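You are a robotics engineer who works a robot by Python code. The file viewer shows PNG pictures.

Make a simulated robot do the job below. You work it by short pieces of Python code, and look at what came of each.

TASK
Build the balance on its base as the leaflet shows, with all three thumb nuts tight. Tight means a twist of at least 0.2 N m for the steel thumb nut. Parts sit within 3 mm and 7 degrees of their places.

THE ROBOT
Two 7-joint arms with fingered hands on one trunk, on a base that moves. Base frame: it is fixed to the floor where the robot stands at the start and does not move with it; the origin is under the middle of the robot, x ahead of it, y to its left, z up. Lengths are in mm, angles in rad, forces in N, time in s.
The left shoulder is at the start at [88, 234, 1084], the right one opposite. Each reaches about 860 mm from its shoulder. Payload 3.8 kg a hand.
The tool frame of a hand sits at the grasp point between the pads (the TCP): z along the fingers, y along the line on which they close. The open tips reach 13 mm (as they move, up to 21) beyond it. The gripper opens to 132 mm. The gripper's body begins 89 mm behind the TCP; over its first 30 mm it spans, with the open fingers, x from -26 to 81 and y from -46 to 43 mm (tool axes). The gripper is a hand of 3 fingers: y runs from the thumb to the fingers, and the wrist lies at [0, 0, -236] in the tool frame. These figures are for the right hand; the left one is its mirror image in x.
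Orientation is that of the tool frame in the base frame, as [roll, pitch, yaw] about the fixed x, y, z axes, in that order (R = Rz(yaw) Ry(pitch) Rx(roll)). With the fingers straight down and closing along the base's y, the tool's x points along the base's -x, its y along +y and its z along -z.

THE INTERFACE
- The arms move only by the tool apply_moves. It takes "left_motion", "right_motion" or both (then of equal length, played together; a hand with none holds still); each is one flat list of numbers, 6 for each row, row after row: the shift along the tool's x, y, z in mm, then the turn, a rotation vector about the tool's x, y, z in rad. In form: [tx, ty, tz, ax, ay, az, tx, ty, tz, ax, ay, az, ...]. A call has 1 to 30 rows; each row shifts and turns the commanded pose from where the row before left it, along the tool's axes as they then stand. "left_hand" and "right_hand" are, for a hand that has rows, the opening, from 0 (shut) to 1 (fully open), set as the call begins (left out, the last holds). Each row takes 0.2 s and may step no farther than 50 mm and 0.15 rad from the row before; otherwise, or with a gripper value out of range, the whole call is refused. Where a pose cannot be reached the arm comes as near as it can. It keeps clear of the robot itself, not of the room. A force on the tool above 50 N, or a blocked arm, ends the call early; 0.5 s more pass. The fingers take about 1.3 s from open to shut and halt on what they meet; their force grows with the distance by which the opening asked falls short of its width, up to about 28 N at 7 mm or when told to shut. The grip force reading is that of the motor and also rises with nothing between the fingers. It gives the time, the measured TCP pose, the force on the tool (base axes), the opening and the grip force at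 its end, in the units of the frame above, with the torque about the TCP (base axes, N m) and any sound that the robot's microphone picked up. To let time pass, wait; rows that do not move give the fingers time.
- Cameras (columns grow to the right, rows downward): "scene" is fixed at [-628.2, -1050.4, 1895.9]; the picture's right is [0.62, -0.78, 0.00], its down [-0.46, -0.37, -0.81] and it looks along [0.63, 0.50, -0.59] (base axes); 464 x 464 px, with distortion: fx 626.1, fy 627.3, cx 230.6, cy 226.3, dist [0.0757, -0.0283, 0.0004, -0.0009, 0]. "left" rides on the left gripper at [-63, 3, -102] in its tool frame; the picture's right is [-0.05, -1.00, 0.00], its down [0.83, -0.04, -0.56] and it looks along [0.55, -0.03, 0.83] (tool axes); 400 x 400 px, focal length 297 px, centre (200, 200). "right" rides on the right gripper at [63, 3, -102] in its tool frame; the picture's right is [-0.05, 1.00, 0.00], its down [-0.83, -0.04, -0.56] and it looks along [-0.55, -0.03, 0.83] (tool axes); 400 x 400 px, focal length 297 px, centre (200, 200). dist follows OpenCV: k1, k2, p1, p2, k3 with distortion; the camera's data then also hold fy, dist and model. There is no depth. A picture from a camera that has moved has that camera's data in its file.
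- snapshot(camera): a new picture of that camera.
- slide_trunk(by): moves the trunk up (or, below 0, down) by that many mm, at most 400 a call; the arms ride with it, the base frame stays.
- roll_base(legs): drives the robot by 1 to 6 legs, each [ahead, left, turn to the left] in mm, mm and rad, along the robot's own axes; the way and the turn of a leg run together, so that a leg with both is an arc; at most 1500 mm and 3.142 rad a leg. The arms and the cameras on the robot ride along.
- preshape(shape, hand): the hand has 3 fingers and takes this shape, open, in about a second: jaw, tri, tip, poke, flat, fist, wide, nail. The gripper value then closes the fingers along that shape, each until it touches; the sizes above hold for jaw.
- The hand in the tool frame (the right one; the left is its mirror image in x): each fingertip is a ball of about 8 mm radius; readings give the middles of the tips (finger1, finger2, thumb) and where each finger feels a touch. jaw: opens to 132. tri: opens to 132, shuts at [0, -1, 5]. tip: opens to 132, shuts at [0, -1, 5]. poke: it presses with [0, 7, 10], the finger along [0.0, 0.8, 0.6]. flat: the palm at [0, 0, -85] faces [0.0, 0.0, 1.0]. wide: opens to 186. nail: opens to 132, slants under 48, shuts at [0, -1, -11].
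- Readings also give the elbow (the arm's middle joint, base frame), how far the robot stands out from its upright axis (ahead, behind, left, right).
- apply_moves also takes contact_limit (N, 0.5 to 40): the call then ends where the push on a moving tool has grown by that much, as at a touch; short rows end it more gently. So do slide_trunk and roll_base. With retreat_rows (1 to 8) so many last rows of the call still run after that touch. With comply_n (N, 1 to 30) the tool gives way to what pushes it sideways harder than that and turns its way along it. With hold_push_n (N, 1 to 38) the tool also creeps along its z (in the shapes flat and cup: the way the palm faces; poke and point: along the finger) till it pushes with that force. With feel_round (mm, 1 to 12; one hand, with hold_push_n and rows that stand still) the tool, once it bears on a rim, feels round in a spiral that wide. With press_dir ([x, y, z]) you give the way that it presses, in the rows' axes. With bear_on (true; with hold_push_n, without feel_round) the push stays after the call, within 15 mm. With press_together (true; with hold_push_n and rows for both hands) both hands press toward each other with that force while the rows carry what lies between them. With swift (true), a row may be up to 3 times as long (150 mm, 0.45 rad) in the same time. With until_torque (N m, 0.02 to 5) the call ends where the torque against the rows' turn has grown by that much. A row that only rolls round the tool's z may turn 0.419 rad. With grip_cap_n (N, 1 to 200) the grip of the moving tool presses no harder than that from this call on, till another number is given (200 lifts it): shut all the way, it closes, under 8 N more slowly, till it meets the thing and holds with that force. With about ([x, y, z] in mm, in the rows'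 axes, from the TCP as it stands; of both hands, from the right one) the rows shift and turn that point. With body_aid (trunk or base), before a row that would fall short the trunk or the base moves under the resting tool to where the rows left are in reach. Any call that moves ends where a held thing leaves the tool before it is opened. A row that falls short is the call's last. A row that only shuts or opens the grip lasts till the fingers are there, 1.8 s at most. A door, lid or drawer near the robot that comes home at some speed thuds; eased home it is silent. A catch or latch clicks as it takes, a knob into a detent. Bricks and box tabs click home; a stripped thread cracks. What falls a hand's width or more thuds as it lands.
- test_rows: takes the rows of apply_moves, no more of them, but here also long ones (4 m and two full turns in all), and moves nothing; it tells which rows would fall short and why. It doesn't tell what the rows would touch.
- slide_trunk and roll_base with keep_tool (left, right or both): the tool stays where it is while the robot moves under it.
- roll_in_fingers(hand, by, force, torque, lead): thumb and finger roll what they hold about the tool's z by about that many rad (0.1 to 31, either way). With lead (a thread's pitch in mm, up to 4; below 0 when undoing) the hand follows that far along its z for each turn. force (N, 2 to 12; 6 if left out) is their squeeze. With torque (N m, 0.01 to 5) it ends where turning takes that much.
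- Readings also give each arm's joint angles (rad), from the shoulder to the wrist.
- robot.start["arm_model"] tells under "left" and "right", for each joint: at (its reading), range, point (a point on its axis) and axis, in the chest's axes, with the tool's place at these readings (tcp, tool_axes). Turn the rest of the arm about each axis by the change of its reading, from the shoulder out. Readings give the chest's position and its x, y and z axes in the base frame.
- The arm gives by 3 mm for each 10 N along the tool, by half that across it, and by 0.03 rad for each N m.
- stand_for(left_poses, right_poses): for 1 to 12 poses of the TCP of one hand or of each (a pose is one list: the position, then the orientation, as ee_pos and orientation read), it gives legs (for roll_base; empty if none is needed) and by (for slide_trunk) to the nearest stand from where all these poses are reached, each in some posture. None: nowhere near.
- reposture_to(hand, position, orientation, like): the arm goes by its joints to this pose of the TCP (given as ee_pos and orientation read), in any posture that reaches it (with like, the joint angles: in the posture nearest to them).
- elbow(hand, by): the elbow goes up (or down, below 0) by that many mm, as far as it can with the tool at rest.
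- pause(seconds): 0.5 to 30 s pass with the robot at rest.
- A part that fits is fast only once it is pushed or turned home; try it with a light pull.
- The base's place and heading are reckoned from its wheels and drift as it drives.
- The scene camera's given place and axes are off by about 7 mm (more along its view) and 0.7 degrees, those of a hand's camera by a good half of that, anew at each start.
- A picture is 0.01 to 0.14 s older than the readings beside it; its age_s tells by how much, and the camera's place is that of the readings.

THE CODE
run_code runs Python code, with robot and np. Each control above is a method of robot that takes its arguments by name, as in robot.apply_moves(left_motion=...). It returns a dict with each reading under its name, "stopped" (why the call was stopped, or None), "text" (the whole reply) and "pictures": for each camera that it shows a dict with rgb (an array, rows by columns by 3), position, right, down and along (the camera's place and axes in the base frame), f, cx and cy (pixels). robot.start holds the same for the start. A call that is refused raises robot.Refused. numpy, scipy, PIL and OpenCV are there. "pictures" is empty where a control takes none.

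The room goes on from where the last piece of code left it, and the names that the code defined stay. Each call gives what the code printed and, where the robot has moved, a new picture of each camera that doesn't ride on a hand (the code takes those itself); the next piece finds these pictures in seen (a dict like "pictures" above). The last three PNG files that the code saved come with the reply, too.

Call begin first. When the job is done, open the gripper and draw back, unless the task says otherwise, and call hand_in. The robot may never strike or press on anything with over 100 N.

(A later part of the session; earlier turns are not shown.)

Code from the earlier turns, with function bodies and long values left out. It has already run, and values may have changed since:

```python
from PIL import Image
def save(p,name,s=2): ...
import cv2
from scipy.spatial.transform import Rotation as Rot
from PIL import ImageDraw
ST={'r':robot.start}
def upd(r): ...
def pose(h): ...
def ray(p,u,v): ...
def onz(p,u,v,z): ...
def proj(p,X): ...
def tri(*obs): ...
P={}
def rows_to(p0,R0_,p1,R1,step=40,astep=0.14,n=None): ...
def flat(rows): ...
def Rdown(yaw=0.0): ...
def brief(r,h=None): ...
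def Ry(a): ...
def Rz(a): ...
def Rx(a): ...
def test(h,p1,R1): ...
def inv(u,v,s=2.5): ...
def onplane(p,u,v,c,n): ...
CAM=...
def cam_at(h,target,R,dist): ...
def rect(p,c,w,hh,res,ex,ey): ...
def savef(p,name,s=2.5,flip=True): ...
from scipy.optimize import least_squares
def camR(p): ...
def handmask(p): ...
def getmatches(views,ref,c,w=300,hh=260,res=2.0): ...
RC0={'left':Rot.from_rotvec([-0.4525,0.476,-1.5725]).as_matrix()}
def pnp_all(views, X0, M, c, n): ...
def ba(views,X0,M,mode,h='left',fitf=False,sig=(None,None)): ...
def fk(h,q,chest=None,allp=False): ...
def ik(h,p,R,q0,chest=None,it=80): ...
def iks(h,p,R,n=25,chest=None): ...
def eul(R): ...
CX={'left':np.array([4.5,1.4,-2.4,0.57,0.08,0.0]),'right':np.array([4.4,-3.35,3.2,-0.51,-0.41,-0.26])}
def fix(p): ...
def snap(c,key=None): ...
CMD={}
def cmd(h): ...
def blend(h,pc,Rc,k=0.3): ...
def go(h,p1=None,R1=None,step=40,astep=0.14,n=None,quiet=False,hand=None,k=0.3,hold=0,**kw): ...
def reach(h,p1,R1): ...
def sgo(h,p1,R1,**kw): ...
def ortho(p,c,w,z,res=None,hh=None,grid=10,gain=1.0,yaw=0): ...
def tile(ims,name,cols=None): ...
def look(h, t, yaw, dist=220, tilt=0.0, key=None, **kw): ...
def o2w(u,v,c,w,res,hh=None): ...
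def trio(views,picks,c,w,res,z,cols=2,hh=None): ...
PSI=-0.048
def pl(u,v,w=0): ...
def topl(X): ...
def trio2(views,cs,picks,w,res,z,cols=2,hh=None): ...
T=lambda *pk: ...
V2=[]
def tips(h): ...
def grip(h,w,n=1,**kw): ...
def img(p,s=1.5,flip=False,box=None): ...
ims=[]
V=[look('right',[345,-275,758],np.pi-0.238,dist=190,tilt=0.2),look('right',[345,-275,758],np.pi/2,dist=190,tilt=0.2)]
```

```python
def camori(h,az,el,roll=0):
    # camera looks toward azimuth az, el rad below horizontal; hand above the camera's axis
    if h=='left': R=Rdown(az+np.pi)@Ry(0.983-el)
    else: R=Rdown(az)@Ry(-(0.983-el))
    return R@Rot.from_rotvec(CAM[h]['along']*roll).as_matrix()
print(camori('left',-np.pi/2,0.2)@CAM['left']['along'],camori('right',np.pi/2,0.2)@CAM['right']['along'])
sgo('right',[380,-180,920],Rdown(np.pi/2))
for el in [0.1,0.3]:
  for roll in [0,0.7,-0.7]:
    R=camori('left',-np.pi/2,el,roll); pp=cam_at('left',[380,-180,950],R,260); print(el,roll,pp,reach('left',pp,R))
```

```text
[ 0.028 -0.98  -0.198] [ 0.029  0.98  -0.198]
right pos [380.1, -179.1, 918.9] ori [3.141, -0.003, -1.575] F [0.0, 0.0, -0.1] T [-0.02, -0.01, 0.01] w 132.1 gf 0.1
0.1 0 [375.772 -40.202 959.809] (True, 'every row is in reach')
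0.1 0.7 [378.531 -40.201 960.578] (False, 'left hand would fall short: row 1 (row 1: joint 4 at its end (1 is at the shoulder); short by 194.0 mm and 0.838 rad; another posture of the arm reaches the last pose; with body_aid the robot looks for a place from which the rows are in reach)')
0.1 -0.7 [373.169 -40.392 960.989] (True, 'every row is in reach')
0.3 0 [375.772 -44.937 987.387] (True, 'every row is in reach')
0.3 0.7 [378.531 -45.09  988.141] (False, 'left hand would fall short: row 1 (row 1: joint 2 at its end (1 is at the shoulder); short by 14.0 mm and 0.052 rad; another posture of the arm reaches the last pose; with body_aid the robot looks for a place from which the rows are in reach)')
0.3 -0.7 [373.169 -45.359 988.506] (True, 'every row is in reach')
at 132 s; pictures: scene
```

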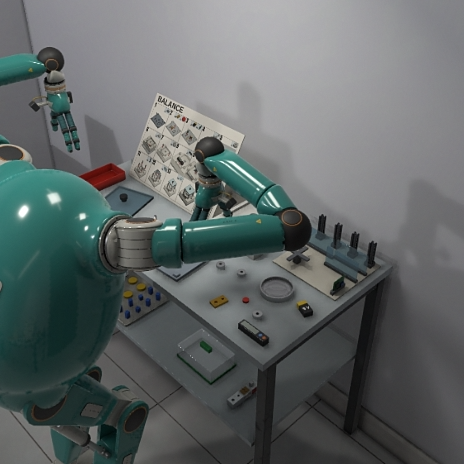

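```python
R=camori('left',-np.pi/2,0.1,0); pp=cam_at('left',[380,-180,950],R,230)
sgo('left',pp,R,hold=1)
def sideview(p,h,w=150,hh=130,res=4.6,zc=-40):
    t,R=pose(h); a=rect(p,t+R[:,2]*zc,w,hh,res,R[:,1],-R[:,2]); a=np.clip(a*1.6,0,255).astype(np.uint8)
    im=Image.fromarray(a); d=ImageDraw.Draw(im,'RGBA')
    for y in range(-70,71,10):
        u=(y+w/2)*res; d.line([(u,0),(u,im.height)],fill=(255,255,0,60)); d.text((u+2,2),str(y),fill=(255,255,0,255))
    for z in range(-100,30,10):
        v=(z-zc+hh/2)*res; d.line([(0,v),(im.width,v)],fill=(255,255,0,60)); d.text((2,v+2),str(z),fill=(255,255,0,255))
    return im
ims=[]
for sh,ws in [('nail',[36,24]),('jaw',[26,4])]:
    r=upd(robot.preshape(shape=sh,hand='right'))
    for w in ws:
        r=grip('right',w); print(r['right_fingertips'])
        ims.append(sideview(snap('left'),'right'))
tile(ims,'a.png',2)
```

```text
left pos [379.6, -68.3, 958.3] ori [-3.137, -0.89, -1.57] F [0.7, 0.7, -0.6] T [0.0, 0.0, -0.01] w 132.1 gf 0.1
[[11.3, 25.3, -10.7], [-12.4, 25.3, -11.6], [-0.4, -27.3, -11.6]]
[[12.2, 18.9, -11.1], [-12.4, 19.1, -11.2], [0.6, -21.3, -12.4]]
[[12.7, 18.4, 4.7], [-11.9, 19.1, 4.9], [-0.9, -21.9, 4.3]]
[[11.9, 7.1, 3.6], [-11.8, 7.3, 4.1], [-0.6, -5.6, 1.8]]
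at 144 s; pictures: scene, a.png
```

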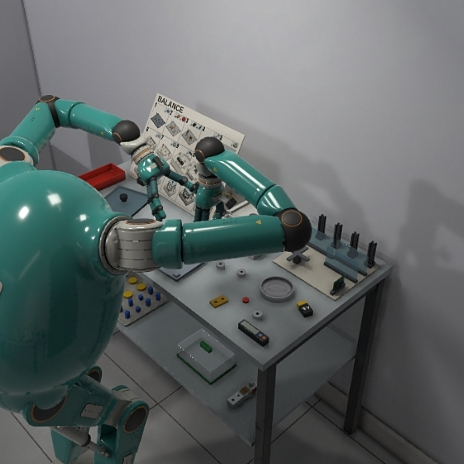

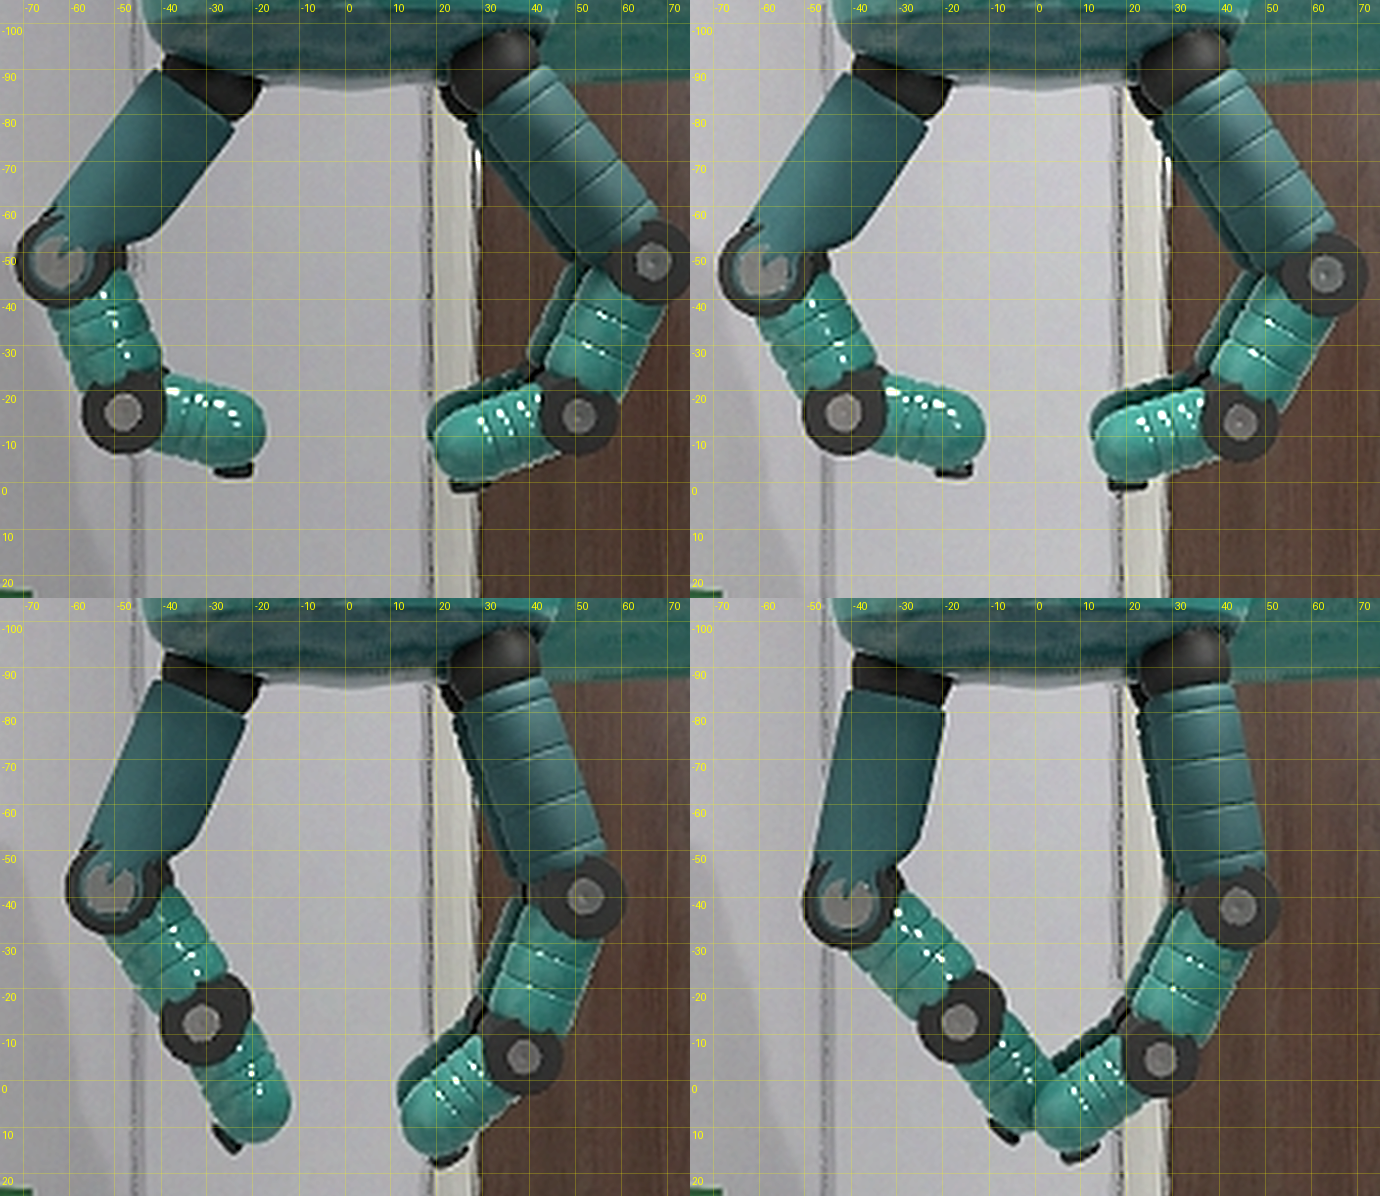

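```python
R=camori('left',-np.pi/2,0.5,0)
sgo('left',[370,170,930],R)
r=upd(robot.preshape(shape='nail',hand='right'))
Rs=Rdown(np.pi-0.26)
sgo('right',[322.5,-254.7,800],Rs,hand=37/132)
def tcp_for(c,R,off): return np.array(c,float)-R@np.array(off,float)
pp=tcp_for([322.5,-254.7,765],Rs,[0,-0.7,0])
go('right',pp,Rs,hold=1)
p=snap('right'); img(p,2.5).save('a.png')
r=go('right',pp-[0,0,20],Rs,step=3,contact_limit=3)
print(r['text'])
```

```text
left pos [369.4, 170.5, 928.8] ori [-3.138, -0.484, -1.568] F [0.1, 0.1, -0.2] T [0.02, -0.02, 0.01] w 132.1 gf 0.1
right pos [322.4, -254.5, 801.6] ori [-3.138, 0.002, -0.26] F [-1.3, -0.1, -0.3] T [0.0, 0.05, 0.0] w 36.0 gf 0.1
right pos [322.2, -254.4, 764.1] ori [-3.141, 0.0, -0.26] F [-0.5, 0.2, 0.0] T [-0.01, 0.02, -0.01] w 36.2 gf 0.0
right pos [321.7, -254.7, 747.3] ori [-3.141, -0.001, -0.26] F [-0.1, -0.2, 0.2] T [-0.03, 0.03, -0.02] w 36.3 gf 0.2
STOPPED: stopped in row 7 (right hand): the force on the tool changed by as much as was asked; the commanded pose now lies on the row's line, as far along as the tool got
clock: 151.9
left_ee_pos: [370.5, 169.7, 930.5]
left_orientation: [-3.139, -0.481, -1.567]
left_force: [0.3, -0.2, 0.7]
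left_torque: [0.02, -0.03, -0.03]
left_grip_width: 132.1
left_grip_force: 0.0
left_shape: jaw
left_fingertips: [[-11.3, 74.2, 4.9], [11.3, 73.8, 4.4], [-0.5, -74.9, 3.5]]
left_joint angles: [1.669, 1.71, -0.988, 2.354, -1.079, 1.112, 1.03]
left_elbow: [204.4, 531.5, 1140.6]
right_ee_pos: [321.7, -254.7, 747.3]
right_orientation: [-3.141, -0.001, -0.26]
right_force: [-0.1, -0.2, 0.2]
right_torque: [-0.03, 0.03, -0.02]
right_grip_width: 36.3
right_grip_force: 0.2
right_shape: nail
right_fingertips: [[11.7, 25.5, -11.1], [-11.6, 26.9, -11.3], [0.7, -27.9, -11.0]]
right_touch: [[11.6, 21.4, -2.8], [-10.8, 21.6, -3.3], -]
right_joint angles: [0.757, 1.264, -0.469, 2.473, -1.922, 1.702, -0.098]
right_elbow: [191.5, -524.6, 954.2]
right joints allow a turn about the tool's z of: [3.142, -2.967]
trunk travel left (down, up): [-373.0, 109.0]
robot x, y, heading: [-2.7, 0.3, -0.006]
stands out: [456.0, 280.0, 599.0, 592.0]
chest position: [40.4, 0.9, 1071.8]
chest axes: [[0.8912, 0.0, -0.4537], [0.0, 1.0, 0.0], [0.4537, 0.0, 0.8912]]
stopped in row 7 (right hand): the force on the tool changed by as much as was asked; the commanded pose now lies on the row's line, as far along as the tool got
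at 152 s; pictures: scene, a.png
```

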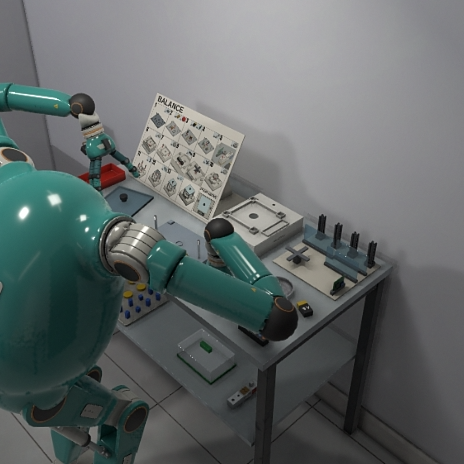

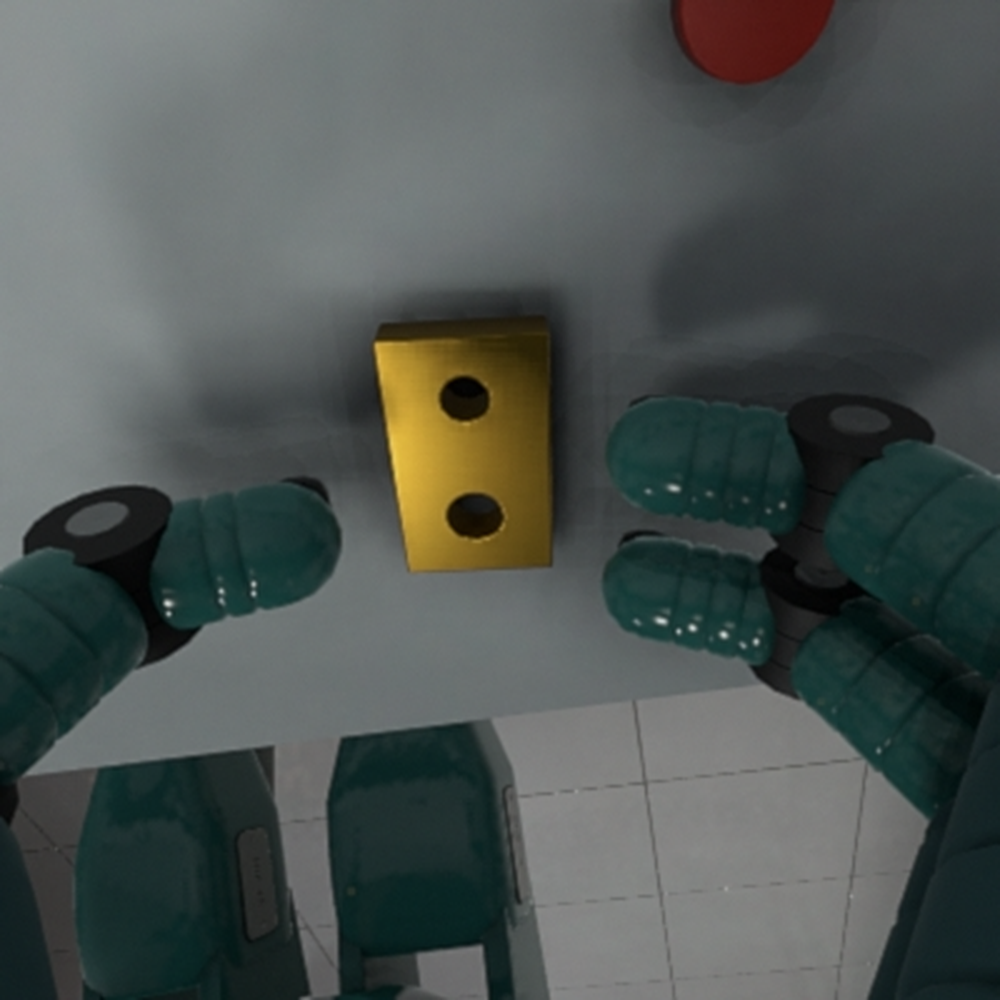

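```python
def rd(h):
    r=ST['last']; print('tips',r.get(h+'_fingertips'),'touch',r.get(h+'_touch'),'w',r[h+'_grip_width'],'gf',r[h+'_grip_force'],'F',r[h+'_force'],'T',r[h+'_torque'],'pos',r[h+'_ee_pos'])
    for l in r['text'].split('\n'):
        if ':' not in l or 'sound' in l or l.startswith('stopped') or 'heard' in l: print('  >',l)
r=grip('right',0,n=2,grip_cap_n=6,hold_push_n=3); CMD['right']=pose('right'); rd('right')
r=go('right',cmd('right')[0]+[0,0,32],step=8,hold=1); rd('right')
p=snap('right','held'); img(p,2.5).save('a.png')
```

```text
tips [[12.3, 17.6, -10.4], [-11.6, 17.7, -11.1], [-0.6, -21.5, -11.4]] touch [[12.4, 13.8, -9.2], [-11.8, 15.1, -8.8], [-0.4, -13.6, -11.8]] w 22.8 gf 6.1 F [0.0, 0.1, 2.6] T [-0.03, 0.0, -0.04] pos [322.2, -254.3, 746.7]
right pos [323.1, -254.1, 776.2] ori [-3.139, -0.001, -0.26] F [-0.2, -0.4, -0.4] T [0.02, 0.01, -0.03] w 22.4 gf 5.8
tips [[12.3, 17.6, -10.4], [-11.6, 17.7, -11.1], [-0.6, -21.5, -11.4]] touch [[11.9, 12.2, -11.6], [-12.4, 13.1, -11.2], [0.4, -14.2, -10.7]] w 22.4 gf 5.8 F [-0.2, -0.4, -0.4] T [0.02, 0.01, -0.03] pos [323.1, -254.1, 776.2]
at 155 s; pictures: scene, a.png
```

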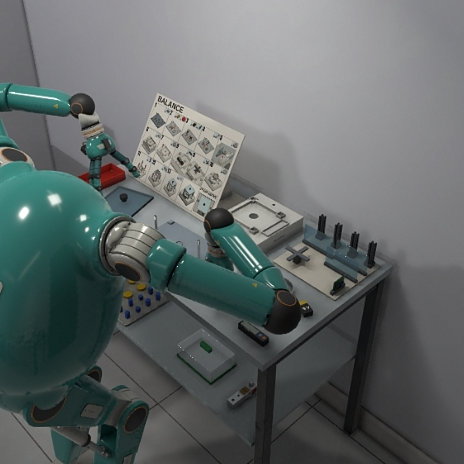

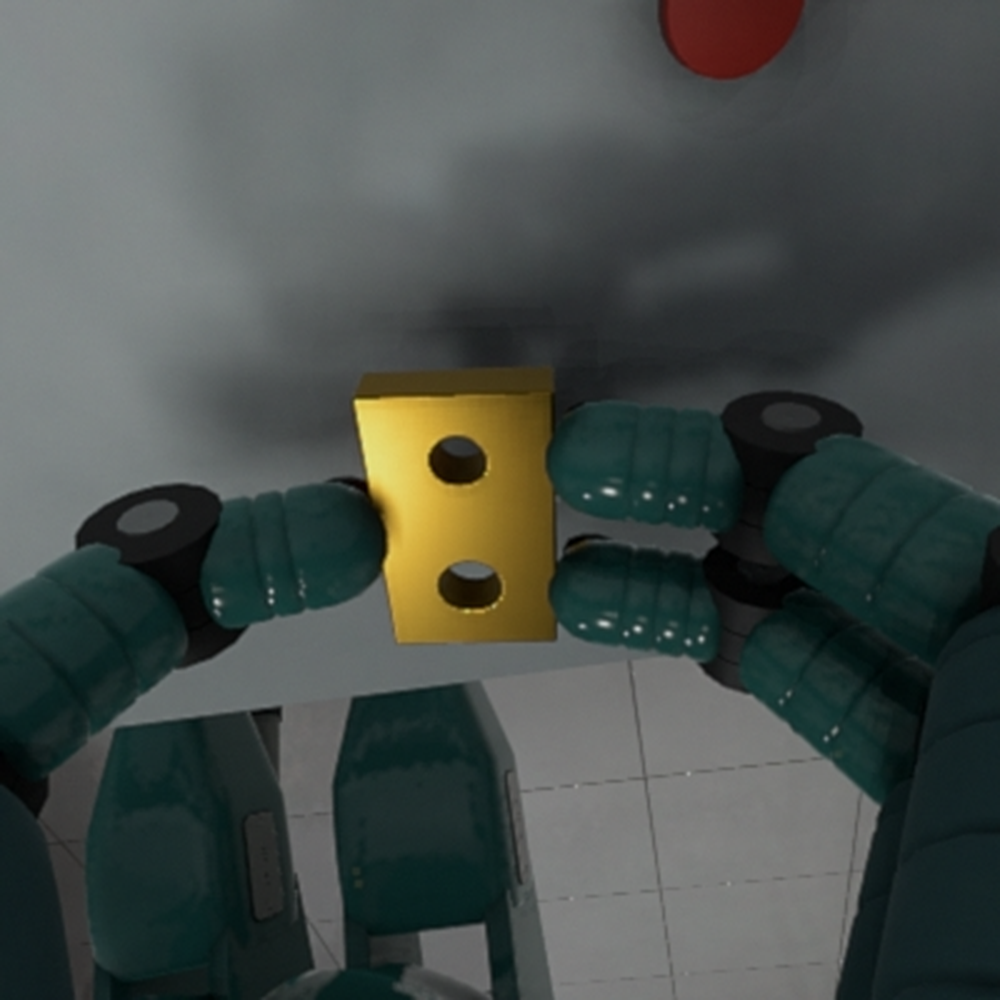

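```python
def toolcam(p):
    h=p['cam']; Rm=RC0[h]; o=CAM[h]['p']+Rm@CX[h][:3]; Rm=Rm@Rot.from_rotvec(CX[h][3:]/100).as_matrix()
    q=dict(p); q['position']=o; q['right'],q['down'],q['along']=Rm.T; return q
def fitpose(obs,t0,R0_,prior=(50,0.3)):
    # obs: list of (picture, model point, u, v)
    def res(x):
        R=Rot.from_rotvec(x[3:]).as_matrix()@R0_
        return np.concatenate([proj(p,x[:3]+R@np.array(m,float))-[u,v] for p,m,u,v in obs]+[(x[:3]-t0)/prior[0]*0.5,x[3:]/np.array(prior[1])*0.5])
    s=least_squares(res,np.concatenate([t0,[0,0,0]]))
    print('fit',s.x,'res',np.round(s.fun[:-6],1))
    return s.x[:3],Rot.from_rotvec(s.x[3:]).as_matrix()@R0_
Fl=np.diag([1.,-1,-1])   # object x along tool x, z up
q=toolcam(P['held'])
pk=[((22,12.7,0),354,399),((22,-12.7,0),554,392),((-22,12.7,0),397,643),((-22,-12.7,0),557,640),((22,12.7,-8),360,374),((22,-12.7,-8),553,367),((11.8,0,0),458,460),((-10.2,0,0),470,586)]
to,Ro=fitpose([(q,m,u/2.5,v/2.5) for m,u,v in pk],np.array([0,0,-11.]),Fl)
def tool_for(t,R,to,Ro):
    Rt=R@Ro.T; return np.array(t,float)-Rt@to,Rt
```

```text
fit [  0.687  -1.173 -12.008  -0.01    0.023   0.005] res [-0.5  0.1 -0.2 -0.   0.1  0.2 -0.7 -0.1  1.3 -0.9 -0.8 -1.   0.5  1.5  0.3  0.2]
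at 155 s; pictures: none, as the robot has not moved
```

```python
STUD=pl(-61.3,0,43.5); PIN=pl(-39.3,0,25.5)
go('right',cmd('right')[0]*[1,1,0]+[0,0,860])
pp,Rt=tool_for(pl(-61.3+10.2,0,56.5),Rz(PSI),to,Ro); print(pp,eul(Rt))
sgo('right',pp+[0,0,45],Rt,step=30)
go('right',pp,Rt,step=15,hold=1)
R=camori('left',-np.pi/2,0.3,0); pl_=cam_at('left',pl(-55,0,45),R,260); print(pl_,reach('left',pl_,R))
sgo('left',pl_,R,hold=1)
def circ(c,r,R=np.eye(3),n=33):
    a=np.linspace(0,2*np.pi,n); return np.array(c)+np.stack([r*np.cos(a),r*np.sin(a),0*a],1)@R.T
def boxl(c,R,sx,sy,z0,z1):
    q=np.array([[sx,sy],[sx,-sy],[-sx,-sy],[-sx,sy],[sx,sy]])/2
    top=np.c_[q,[z1]*5]@R.T+c; bot=np.c_[q,[z0]*5]@R.T+c
    return [top,bot]+[np.array([top[i],bot[i]]) for i in range(4)]
def crop(p,X,half=60,size=700,lines=(),gain=1.0,flip=None,ticks=True):
    uv=proj(p,X) if len(X)==3 else np.array(X,float); s=size/(2*half); u0,v0=np.round(uv-half)
    g=(np.arange(size)+0.5)/s; U,V_=np.meshgrid(u0+g-0.5,v0+g-0.5)
    a=cv2.remap(np.ascontiguousarray(p['rgb']),U.astype(np.float32),V_.astype(np.float32),cv2.INTER_CUBIC)
    if gain!=1: a=(255*(a/255.)**(1/gain)).astype(np.uint8)
    im=Image.fromarray(a); d=ImageDraw.Draw(im,'RGBA'); cols=[(0,255,255,170),(255,0,255,170),(255,255,0,170)]
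    for k,L in enumerate(lines):
        for l in L:
            w=(np.atleast_2d(proj(p,l))-[u0,v0])*s; d.line([tuple(x) for x in w],fill=cols[k%3],width=1)
    p['crop']=(u0,v0,s,size)
    return im
def cp(p,u,v):
    u0,v0,s,size=p['crop']; return (u0+(u%size)/s,v0+(v%size)/s)
def held(h,to,Ro,p=None):
    t,R=p['tcpf'] if p is not None else pose(h)
    return t+R@to,R@Ro
pr=snap('right');pL=snap('left')
def spl(t,R): return boxl(t,R,44,25.4,-8,0)+[circ(t+R@[11.8,0,0],3.75,R),circ(t+R@[-10.2,0,0],4.75,R)]
stl=[circ(STUD,4),circ(PIN,3),circ(STUD-[0,0,43.5],4),circ(PIN-[0,0,25.5],3),circ(pl(23.5,0,2),11.5)]
t,R=held('right',to,Ro,pr); print(topl(t+R@[-10.2,0,0]))
tile([crop(pr,STUD,100,lines=[stl,spl(t,R)]),crop(pL,STUD,60,lines=[stl,spl(t,R)])],'a.png')
```

```text
cmd reset right [  1.23  -1.46 -54.9 ]
right pos [323.7, -255.7, 805.1] ori [3.141, -0.003, -0.263] F [-1.0, -0.5, -0.7] T [-0.01, -0.02, 0.01] w 22.3 gf 5.8
[355.047  -7.058 807.5  ] [-3.131465694091429, 0.02342406316347545, -0.04250584465603602]
right pos [336.6, -158.5, 824.4] ori [3.14, 0.01, -0.175] F [-0.3, -0.4, 0.0] T [0.06, -0.01, 0.01] w 15.1 gf 5.5
STOPPED: stopped in row 5 (right hand): the held thing left the tool; the commanded pose is now the measured one
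right pos [354.5, -5.5, 806.4] ori [-3.134, 0.025, -0.048] F [-0.4, -0.2, -1.2] T [0.02, 0.02, -0.03] w 0.0 gf 5.6
[347.935 129.202 845.387] (True, 'every row is in reach')
left pos [348.4, 129.8, 845.7] ori [-3.136, -0.684, -1.571] F [-0.5, -0.6, -0.1] T [0.03, -0.01, -0.02] w 132.1 gf 0.0
[-62.282   0.731  55.857]
at 161 s; pictures: scene, a.png
```

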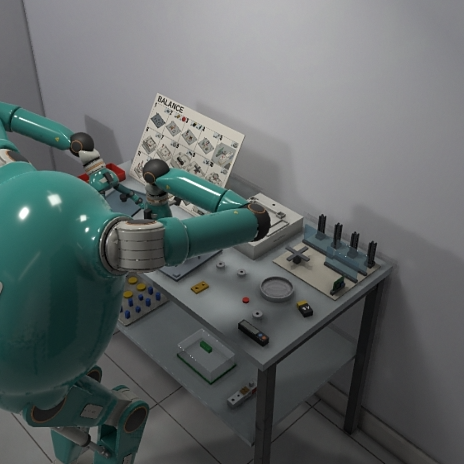

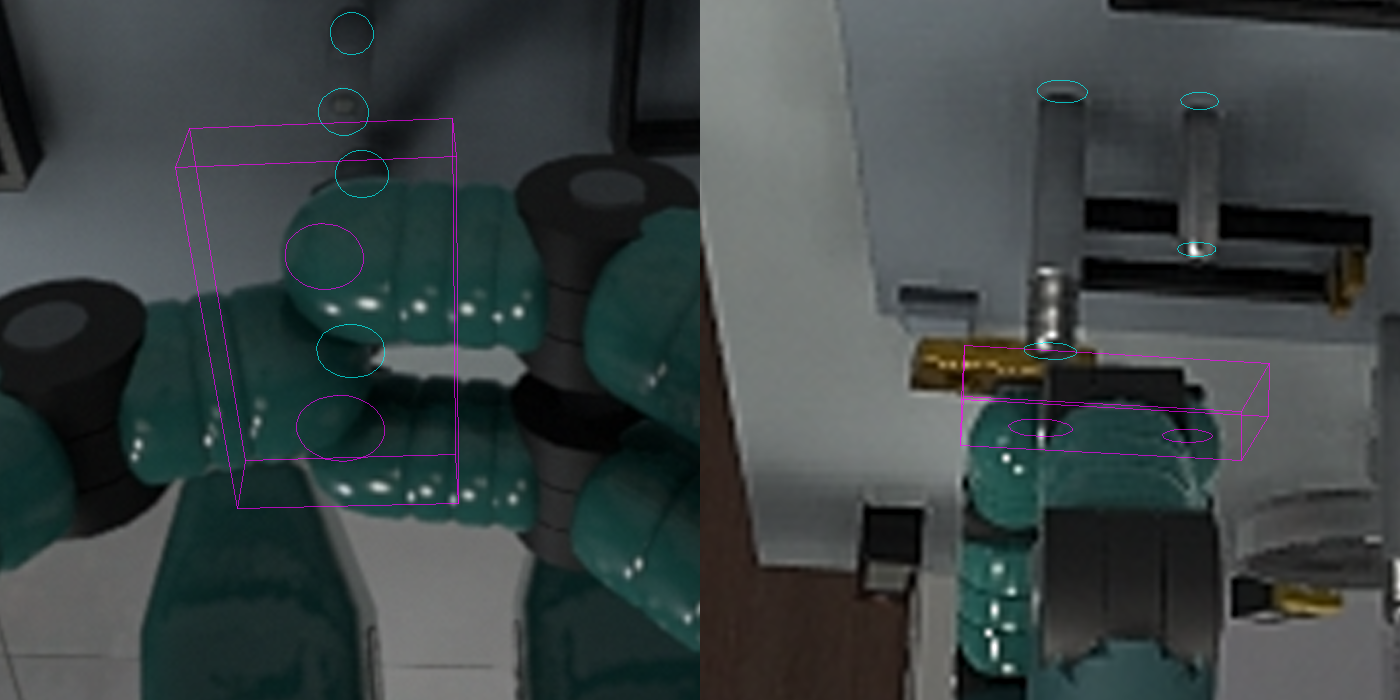

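```python
class Halt(Exception): pass
def go(h,p1=None,R1=None,step=40,astep=0.14,n=None,quiet=False,hand=None,k=0.3,hold=0,check=True,**kw):
    p0,R0_=cmd(h)
    if p1 is None: p1=p0
    if R1 is None: R1=R0_
    p1=np.array(p1,float)
    soft=any(x in kw for x in ['contact_limit','hold_push_n','comply_n','until_torque'])
    if check and np.linalg.norm(p1-p0)+100*np.linalg.norm(Rot.from_matrix(R0_.T@R1).as_rotvec())>12:
        ok,t=reach(h,p1,R1)
        if not ok: raise Halt(t)
    rows=rows_to(p0,R0_,p1,R1,step,astep,n)+[[0]*6]*hold
    for i in range(0,len(rows),30):
        a={h+'_motion':flat(rows[i:i+30])}; a.update(kw)
        if hand is not None: a[h+'_hand']=hand
        r=upd(robot.apply_moves(**a))
        if r.get('stopped'): break
    ST['last']=r
    if r.get('stopped') or 'hold_push_n' in kw or 'comply_n' in kw: CMD[h]=pose(h)
    else: blend(h,p1,R1,k)
    if not quiet or r.get('stopped'): brief(r,h)
    snd=[l for l in r['text'].split('\n') if 'sound' in l or 'heard' in l or 'microph' in l]
    if snd: print(snd)
    if r.get('stopped') and (not soft or 'left the tool' in r['stopped']): raise Halt(r['stopped'])
    if not soft and np.linalg.norm(pose(h)[0]-p1)>6: raise Halt('short '+str(pose(h)[0]-p1))
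    return r
sgo=go
def smooth(h,p1,R1=None,v=20,av=0.08,**kw):
    # eased straight move: v mm per row at most
    p0,R0_=cmd(h); R1=R0_ if R1 is None else R1; p1=np.array(p1,float)
    ok,t=reach(h,p1,R1)
    if not ok: raise Halt(t)
    rv=Rot.from_matrix(R0_.T@R1).as_rotvec(); d=p1-p0
    n=int(min(29,max(2,np.ceil(1.57*max(np.linalg.norm(d)/v,np.linalg.norm(rv)/av)))))
    s=np.diff((1-np.cos(np.linspace(0,np.pi,n+1)))/2); rows=[];R=R0_.copy()
    for f in s: rows.append(list(R.T@d*f)+list(rv*f)); R=R@Rot.from_rotvec(rv*f).as_matrix()
    r=upd(robot.apply_moves(**{h+'_motion':flat(rows+[[0]*6])},**kw)); ST['last']=r
    if r.get('stopped'): CMD[h]=pose(h); brief(r,h); raise Halt(r['stopped'])
    blend(h,p1,R1); brief(r,h)
    if np.linalg.norm(pose(h)[0]-p1)>6: raise Halt('short '+str(pose(h)[0]-p1))
    return r
go('right',[380,-6,870],Rdown(np.pi))
r=upd(robot.preshape(shape='nail',hand='right'))
go('left',[370,200,930],camori('left',-np.pi/2,0.5,0))
r=upd(robot.slide_trunk(by=60)); print(r['text']); CMD.clear()
V=[look('right',[336,-175,758],np.pi,dist=220,tilt=0.0),look('right',[346,-175,758],np.pi/2,dist=220,tilt=0.0)]
tile([ortho(p,[336,-175],110,758,res=6.4,grid=10) for p in V],'a.png',2)
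```

```text
right pos [381.3, -5.4, 869.5] ori [3.141, 0.003, 0.0] F [-0.4, 0.2, -0.6] T [0.0, -0.04, 0.0] w 0.0 gf 6.1
left pos [369.7, 200.4, 931.2] ori [3.14, -0.48, -1.572] F [0.1, -0.2, 0.0] T [-0.01, -0.01, 0.0] w 132.1 gf 0.1
clock: 165.7
left_ee_pos: [369.8, 198.3, 989.5]
left_orientation: [-3.141, -0.482, -1.573]
left_force: [0.7, 0.1, 0.6]
left_torque: [0.02, -0.02, 0.03]
left_grip_width: 132.1
left_grip_force: 0.0
left_shape: jaw
left_fingertips: [[-11.3, 74.2, 4.9], [11.3, 73.8, 4.4], [-0.5, -74.9, 3.5]]
left_joint angles: [1.141, 1.599, -0.592, 2.236, -1.115, 1.253, 0.939]
left_elbow: [179.6, 538.4, 1169.7]
right_ee_pos: [380.7, -4.6, 927.8]
right_orientation: [3.138, 0.0, 0.0]
right_force: [0.4, 0.3, 0.6]
right_torque: [-0.03, 0.01, 0.01]
right_grip_width: 131.9
right_grip_force: 0.2
right_shape: nail
right_fingertips: [[12.2, 73.9, 5.3], [-11.7, 73.7, 4.9], [-0.6, -75.1, 3.9]]
right_joint angles: [1.712, 0.649, -1.115, 1.977, -1.6, 1.716, 0.105]
right_elbow: [381.6, -301.9, 1123.6]
trunk travel left (down, up): [-433.0, 49.0]
robot x, y, heading: [-2.7, 0.3, -0.006]
stands out: [467.0, 280.0, 605.0, 359.0]
chest position: [19.7, -0.4, 1137.5]
chest axes: [[0.9477, 0.0, -0.3191], [0.0, 1.0, -0.0001], [0.3191, 0.0001, 0.9477]]
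at 170 s; pictures: scene, a.png
```

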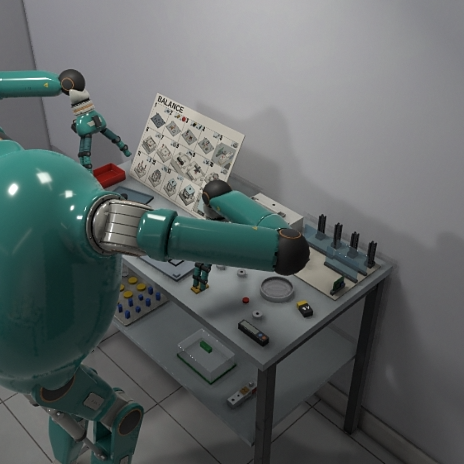

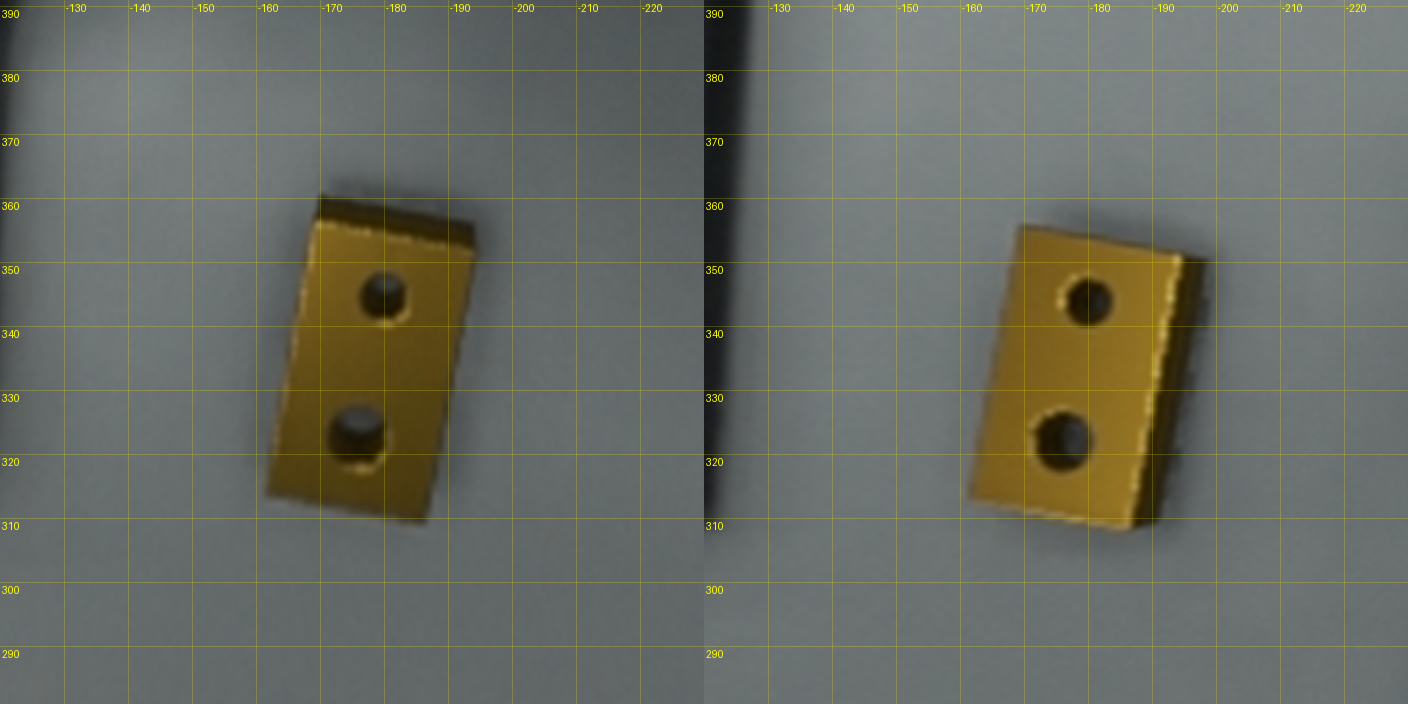

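```python
Rs=Rdown(np.pi-0.18)
go('right',[340,-178,810],Rs,hand=34/132)
pp=tcp_for([332.5,-178,757],Rs,[0,-1,0])
go('right',pp,Rs,step=20,hold=1)
r=go('right',pp-[0,0,14],Rs,step=3,contact_limit=3); rd('right')
r=grip('right',34,n=3,hold_push_n=8); rd('right')
r=grip('right',0,n=3,grip_cap_n=10,hold_push_n=8); CMD['right']=pose('right'); rd('right')
ims=[img(snap('right'),3,box=(110,120,260,280))]
r=go('right',cmd('right')[0]+[0,0,10],step=4,hold=1); rd('right')
ims.append(img(snap('right'),3,box=(110,120,260,280)))
ST['last']=upd(robot.pause(seconds=6)); rd('right')
ims.append(img(snap('right'),3,box=(110,120,260,280)))
tile(ims,'a.png')
```

```text
right pos [338.9, -178.3, 811.3] ori [3.14, 0.003, -0.182] F [-0.2, 0.3, 1.1] T [0.01, 0.01, -0.01] w 35.8 gf 0.0
right pos [332.5, -179.5, 757.4] ori [3.14, 0.001, -0.183] F [-0.1, 0.3, -0.6] T [0.0, 0.03, 0.01] w 35.6 gf 0.0
right pos [332.9, -178.8, 747.2] ori [3.14, 0.0, -0.183] F [0.5, 0.5, 0.5] T [0.01, 0.0, -0.02] w 34.9 gf 0.0
STOPPED: stopped in row 5 (right hand): the force on the tool changed by as much as was asked; the commanded pose now lies on the row's line, as far along as the tool got
tips [[12.3, 24.3, -10.6], [-12.0, 24.6, -10.8], [0.8, -26.6, -12.3]] touch None w 34.9 gf 0.0 F [0.5, 0.5, 0.5] T [0.01, 0.0, -0.02] pos [332.9, -178.8, 747.2]
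  > stopped in row 5 (right hand): the force on the tool changed by as much as was asked; the commanded pose now lies on the row's line, as far along as the tool got
tips [[12.3, 24.3, -10.6], [-11.8, 25.3, -11.6], [0.8, -26.6, -12.3]] touch [[11.0, 21.2, -4.3], [-11.8, 21.9, -3.8], [0.4, -25.8, -4.2]] w 35.7 gf 0.0 F [0.1, -2.0, 10.1] T [-0.03, 0.03, -0.01] pos [333.0, -178.4, 745.8]
tips [[11.7, 18.1, -11.4], [-12.3, 18.1, -12.0], [0.6, -21.3, -13.3]] touch [[12.2, 14.8, -8.0], [-11.9, 16.5, -8.7], [0.5, -16.2, -10.3]] w 24.3 gf 10.2 F [0.0, -0.6, 4.1] T [-0.02, -0.01, 0.02] pos [332.8, -178.6, 744.8]
right pos [331.8, -178.8, 754.3] ori [-3.141, 0.001, -0.183] F [-1.0, 0.1, -1.4] T [0.02, 0.01, 0.06] w 21.2 gf 10.2
tips [[12.0, 18.6, -11.6], [-12.2, 18.0, -10.7], [0.1, -21.7, -14.0]] touch [[11.7, 11.8, -11.6], [-11.6, 11.2, -11.0], [0.8, -14.0, -9.8]] w 21.2 gf 10.2 F [-1.0, 0.1, -1.4] T [0.02, 0.01, 0.06] pos [331.8, -178.8, 754.3]
tips [[11.8, 16.6, -10.8], [-12.3, 17.0, -12.1], [-0.1, -20.8, -12.0]] touch [[11.9, 11.6, -10.7], [-10.4, 11.2, -11.6], [0.3, -15.2, -9.4]] w 20.8 gf 9.4 F [-0.1, -0.2, 0.5] T [-0.05, -0.05, 0.03] pos [331.9, -178.9, 754.1]
at 184 s; pictures: scene, a.png
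```

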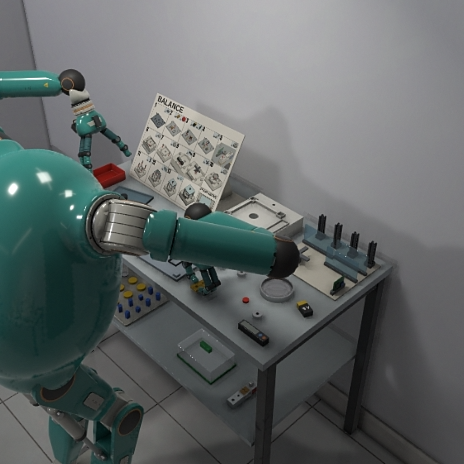

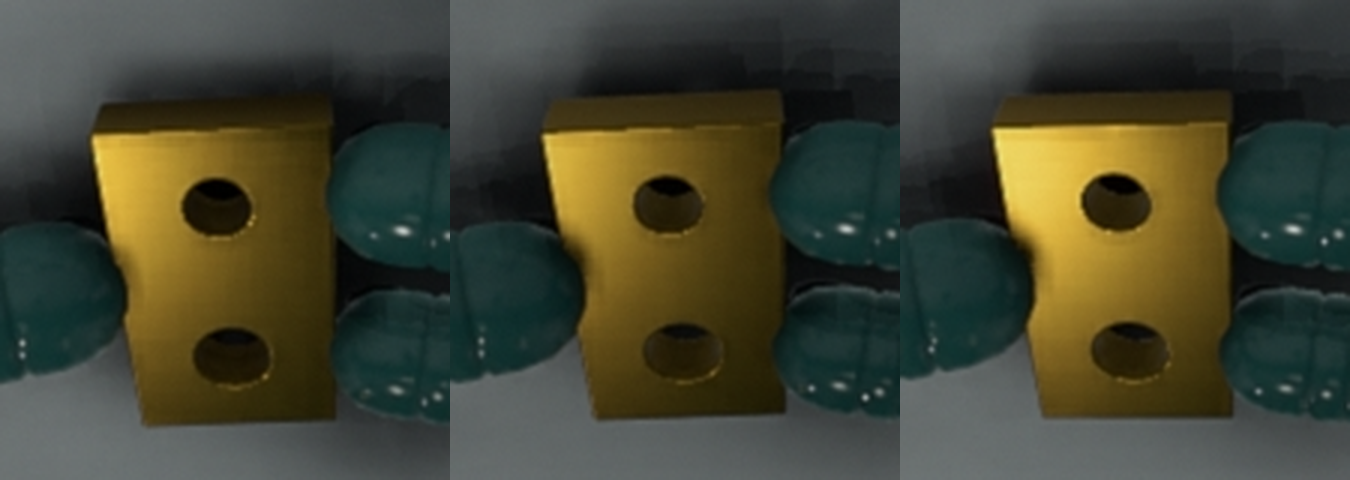

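```python
r=go('right',cmd('right')[0]-[0,0,12],step=3,contact_limit=2); rd('right')
r=grip('right',36); 
go('right',cmd('right')[0]+[0,0,50],step=15)
r=upd(robot.preshape(shape='jaw',hand='right'))
r=grip('right',36,n=2)
p=snap('right'); ims=[ortho(p,[333,-178],70,758,res=6.4)]
pp=tcp_for([332.5,-178,770],Rs,[0,-1,0])
go('right',pp,Rs,step=15,hold=1)
r=go('right',pp-[0,0,12],Rs,step=3,contact_limit=3); rd('right')
r=grip('right',36,n=3,hold_push_n=6); rd('right')
r=grip('right',0,n=3,grip_cap_n=6,hold_push_n=6); CMD['right']=pose('right'); rd('right')
ims.append(img(snap('right'),3,box=(110,90,260,250)))
r=go('right',cmd('right')[0]+[0,0,9],step=3,hold=1); rd('right')
ims.append(img(snap('right'),3,box=(110,90,260,250)))
ST['last']=upd(robot.pause(seconds=6)); rd('right')
ims.append(img(snap('right'),3,box=(110,90,260,250)))
tile(ims,'a.png',2)
```

```text
right pos [333.4, -179.8, 747.6] ori [-3.141, 0.0, -0.183] F [-0.1, 0.1, 0.1] T [0.01, -0.02, 0.0] w 21.1 gf 9.9
STOPPED: stopped in row 4 (right hand): the force on the tool changed by as much as was asked; the commanded pose now lies on the row's line, as far along as the tool got
tips [[11.8, 16.6, -10.8], [-12.6, 17.1, -12.1], [-0.1, -20.8, -12.0]] touch [[11.9, 11.3, -11.0], [-10.9, 10.1, -10.8], [0.5, -15.2, -11.3]] w 21.1 gf 9.9 F [-0.1, 0.1, 0.1] T [0.01, -0.02, 0.0] pos [333.4, -179.8, 747.6]
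  > stopped in row 4 (right hand): the force on the tool changed by as much as was asked; the commanded pose now lies on the row's line, as far along as the tool got
right pos [332.0, -178.3, 797.7] ori [-3.141, 0.0, -0.183] F [-0.1, 0.9, 0.1] T [0.02, -0.02, 0.02] w 36.7 gf 0.1
right pos [332.0, -178.4, 769.2] ori [-3.141, 0.001, -0.175] F [0.9, -0.1, 0.0] T [0.0, 0.0, 0.0] w 36.3 gf 0.0
right pos [331.1, -178.4, 763.9] ori [-3.141, 0.001, -0.175] F [-0.8, 0.3, 1.1] T [0.03, -0.02, 0.01] w 36.4 gf 0.1
STOPPED: stopped in row 4 (right hand): the force on the tool changed by as much as was asked; the commanded pose now lies on the row's line, as far along as the tool got
tips [[11.8, 26.1, 5.9], [-12.3, 26.3, 5.0], [0.5, -27.1, 3.7]] touch [None, [-10.8, 26.2, 13.6], None] w 36.4 gf 0.1 F [-0.8, 0.3, 1.1] T [0.03, -0.02, 0.01] pos [331.1, -178.4, 763.9]
  > stopped in row 4 (right hand): the force on the tool changed by as much as was asked; the commanded pose now lies on the row's line, as far along as the tool got
tips [[11.8, 26.1, 5.9], [-12.3, 26.3, 5.0], [0.5, -27.1, 3.7]] touch [[12.1, 26.2, 14.0], [-10.3, 25.6, 14.0], [-0.5, -29.5, 14.3]] w 37.1 gf 0.1 F [-1.1, -0.5, 6.3] T [-0.07, 0.03, 0.01] pos [331.2, -178.4, 763.6]
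tips [[12.0, 19.2, 5.5], [-12.3, 19.0, 4.5], [0.0, -21.9, 4.0]] touch [[10.8, 17.3, 13.4], [-12.3, 15.2, 10.6], [-0.5, -22.6, 11.9]] w 23.0 gf 6.1 F [-0.4, 0.4, 6.9] T [0.05, -0.02, -0.02] pos [331.8, -178.9, 764.6]
right pos [332.2, -179.1, 769.4] ori [-3.139, -0.004, -0.175] F [0.7, -0.2, 0.5] T [0.03, 0.02, 0.03] w 16.9 gf 4.5
STOPPED: stopped in row 4 (right hand): the held thing left the tool; the commanded pose is now the measured one
Traceback (most recent call last):
  File "code34", line 14, in <module>
    r=go('right',cmd('right')[0]+[0,0,9],step=3,hold=1); rd('right')
  File "code32", line 24, in go
    if r.get('stopped') and (not soft or 'left the tool' in r['stopped']): raise Halt(r['stopped'])
                                                                           ^^^^^^^^^^^^^^^^^^^^^^^^
Halt: stopped in row 4 (right hand): the held thing left the tool; the commanded pose is now the measured one
at 197 s; pictures: scene
```

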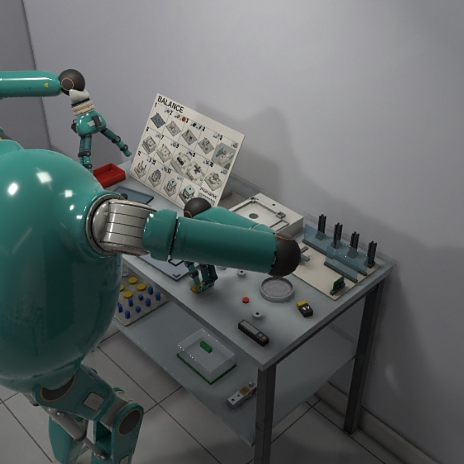

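```python
go('right',cmd('right')[0]+[0,0,40],step=15)
r=upd(robot.preshape(shape='nail',hand='right'))
r=grip('right',34,n=2)
p=snap('right'); ortho(p,[333,-178],70,758,res=10).save('b.png')
```

```text
right pos [332.2, -179.5, 782.9] ori [-3.141, -0.002, -0.175] F [-1.2, 0.4, 0.4] T [-0.01, -0.02, 0.0] w 5.2 gf 0.0
STOPPED: stopped in row 3 (right hand): the held thing left the tool; the commanded pose is now the measured one
Traceback (most recent call last):
  File "code35", line 2, in <module>
    go('right',cmd('right')[0]+[0,0,40],step=15)
    ~~^^^^^^^^^^^^^^^^^^^^^^^^^^^^^^^^^^^^^^^^^^
  File "code32", line 24, in go
    if r.get('stopped') and (not soft or 'left the tool' in r['stopped']): raise Halt(r['stopped'])
                                                                           ^^^^^^^^^^^^^^^^^^^^^^^^
Halt: stopped in row 3 (right hand): the held thing left the tool; the commanded pose is now the measured one
at 198 s; pictures: scene
```

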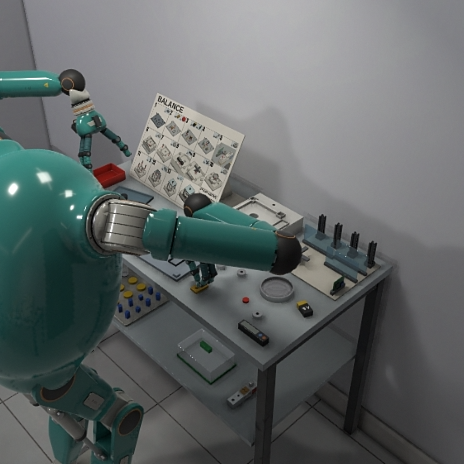

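```python
r=grip('right',40,n=2)
go('right',cmd('right')[0]+[0,0,30],step=15)
r=upd(robot.preshape(shape='nail',hand='right'))
r=grip('right',32,n=2)
p=snap('right'); ortho(p,[333,-178],70,758,res=10).save('b.png')
```

```text
right pos [332.7, -177.4, 814.4] ori [-3.139, -0.004, -0.175] F [-0.1, 0.2, -0.4] T [0.0, -0.01, 0.02] w 40.0 gf 0.0
at 204 s; pictures: scene, b.png
```

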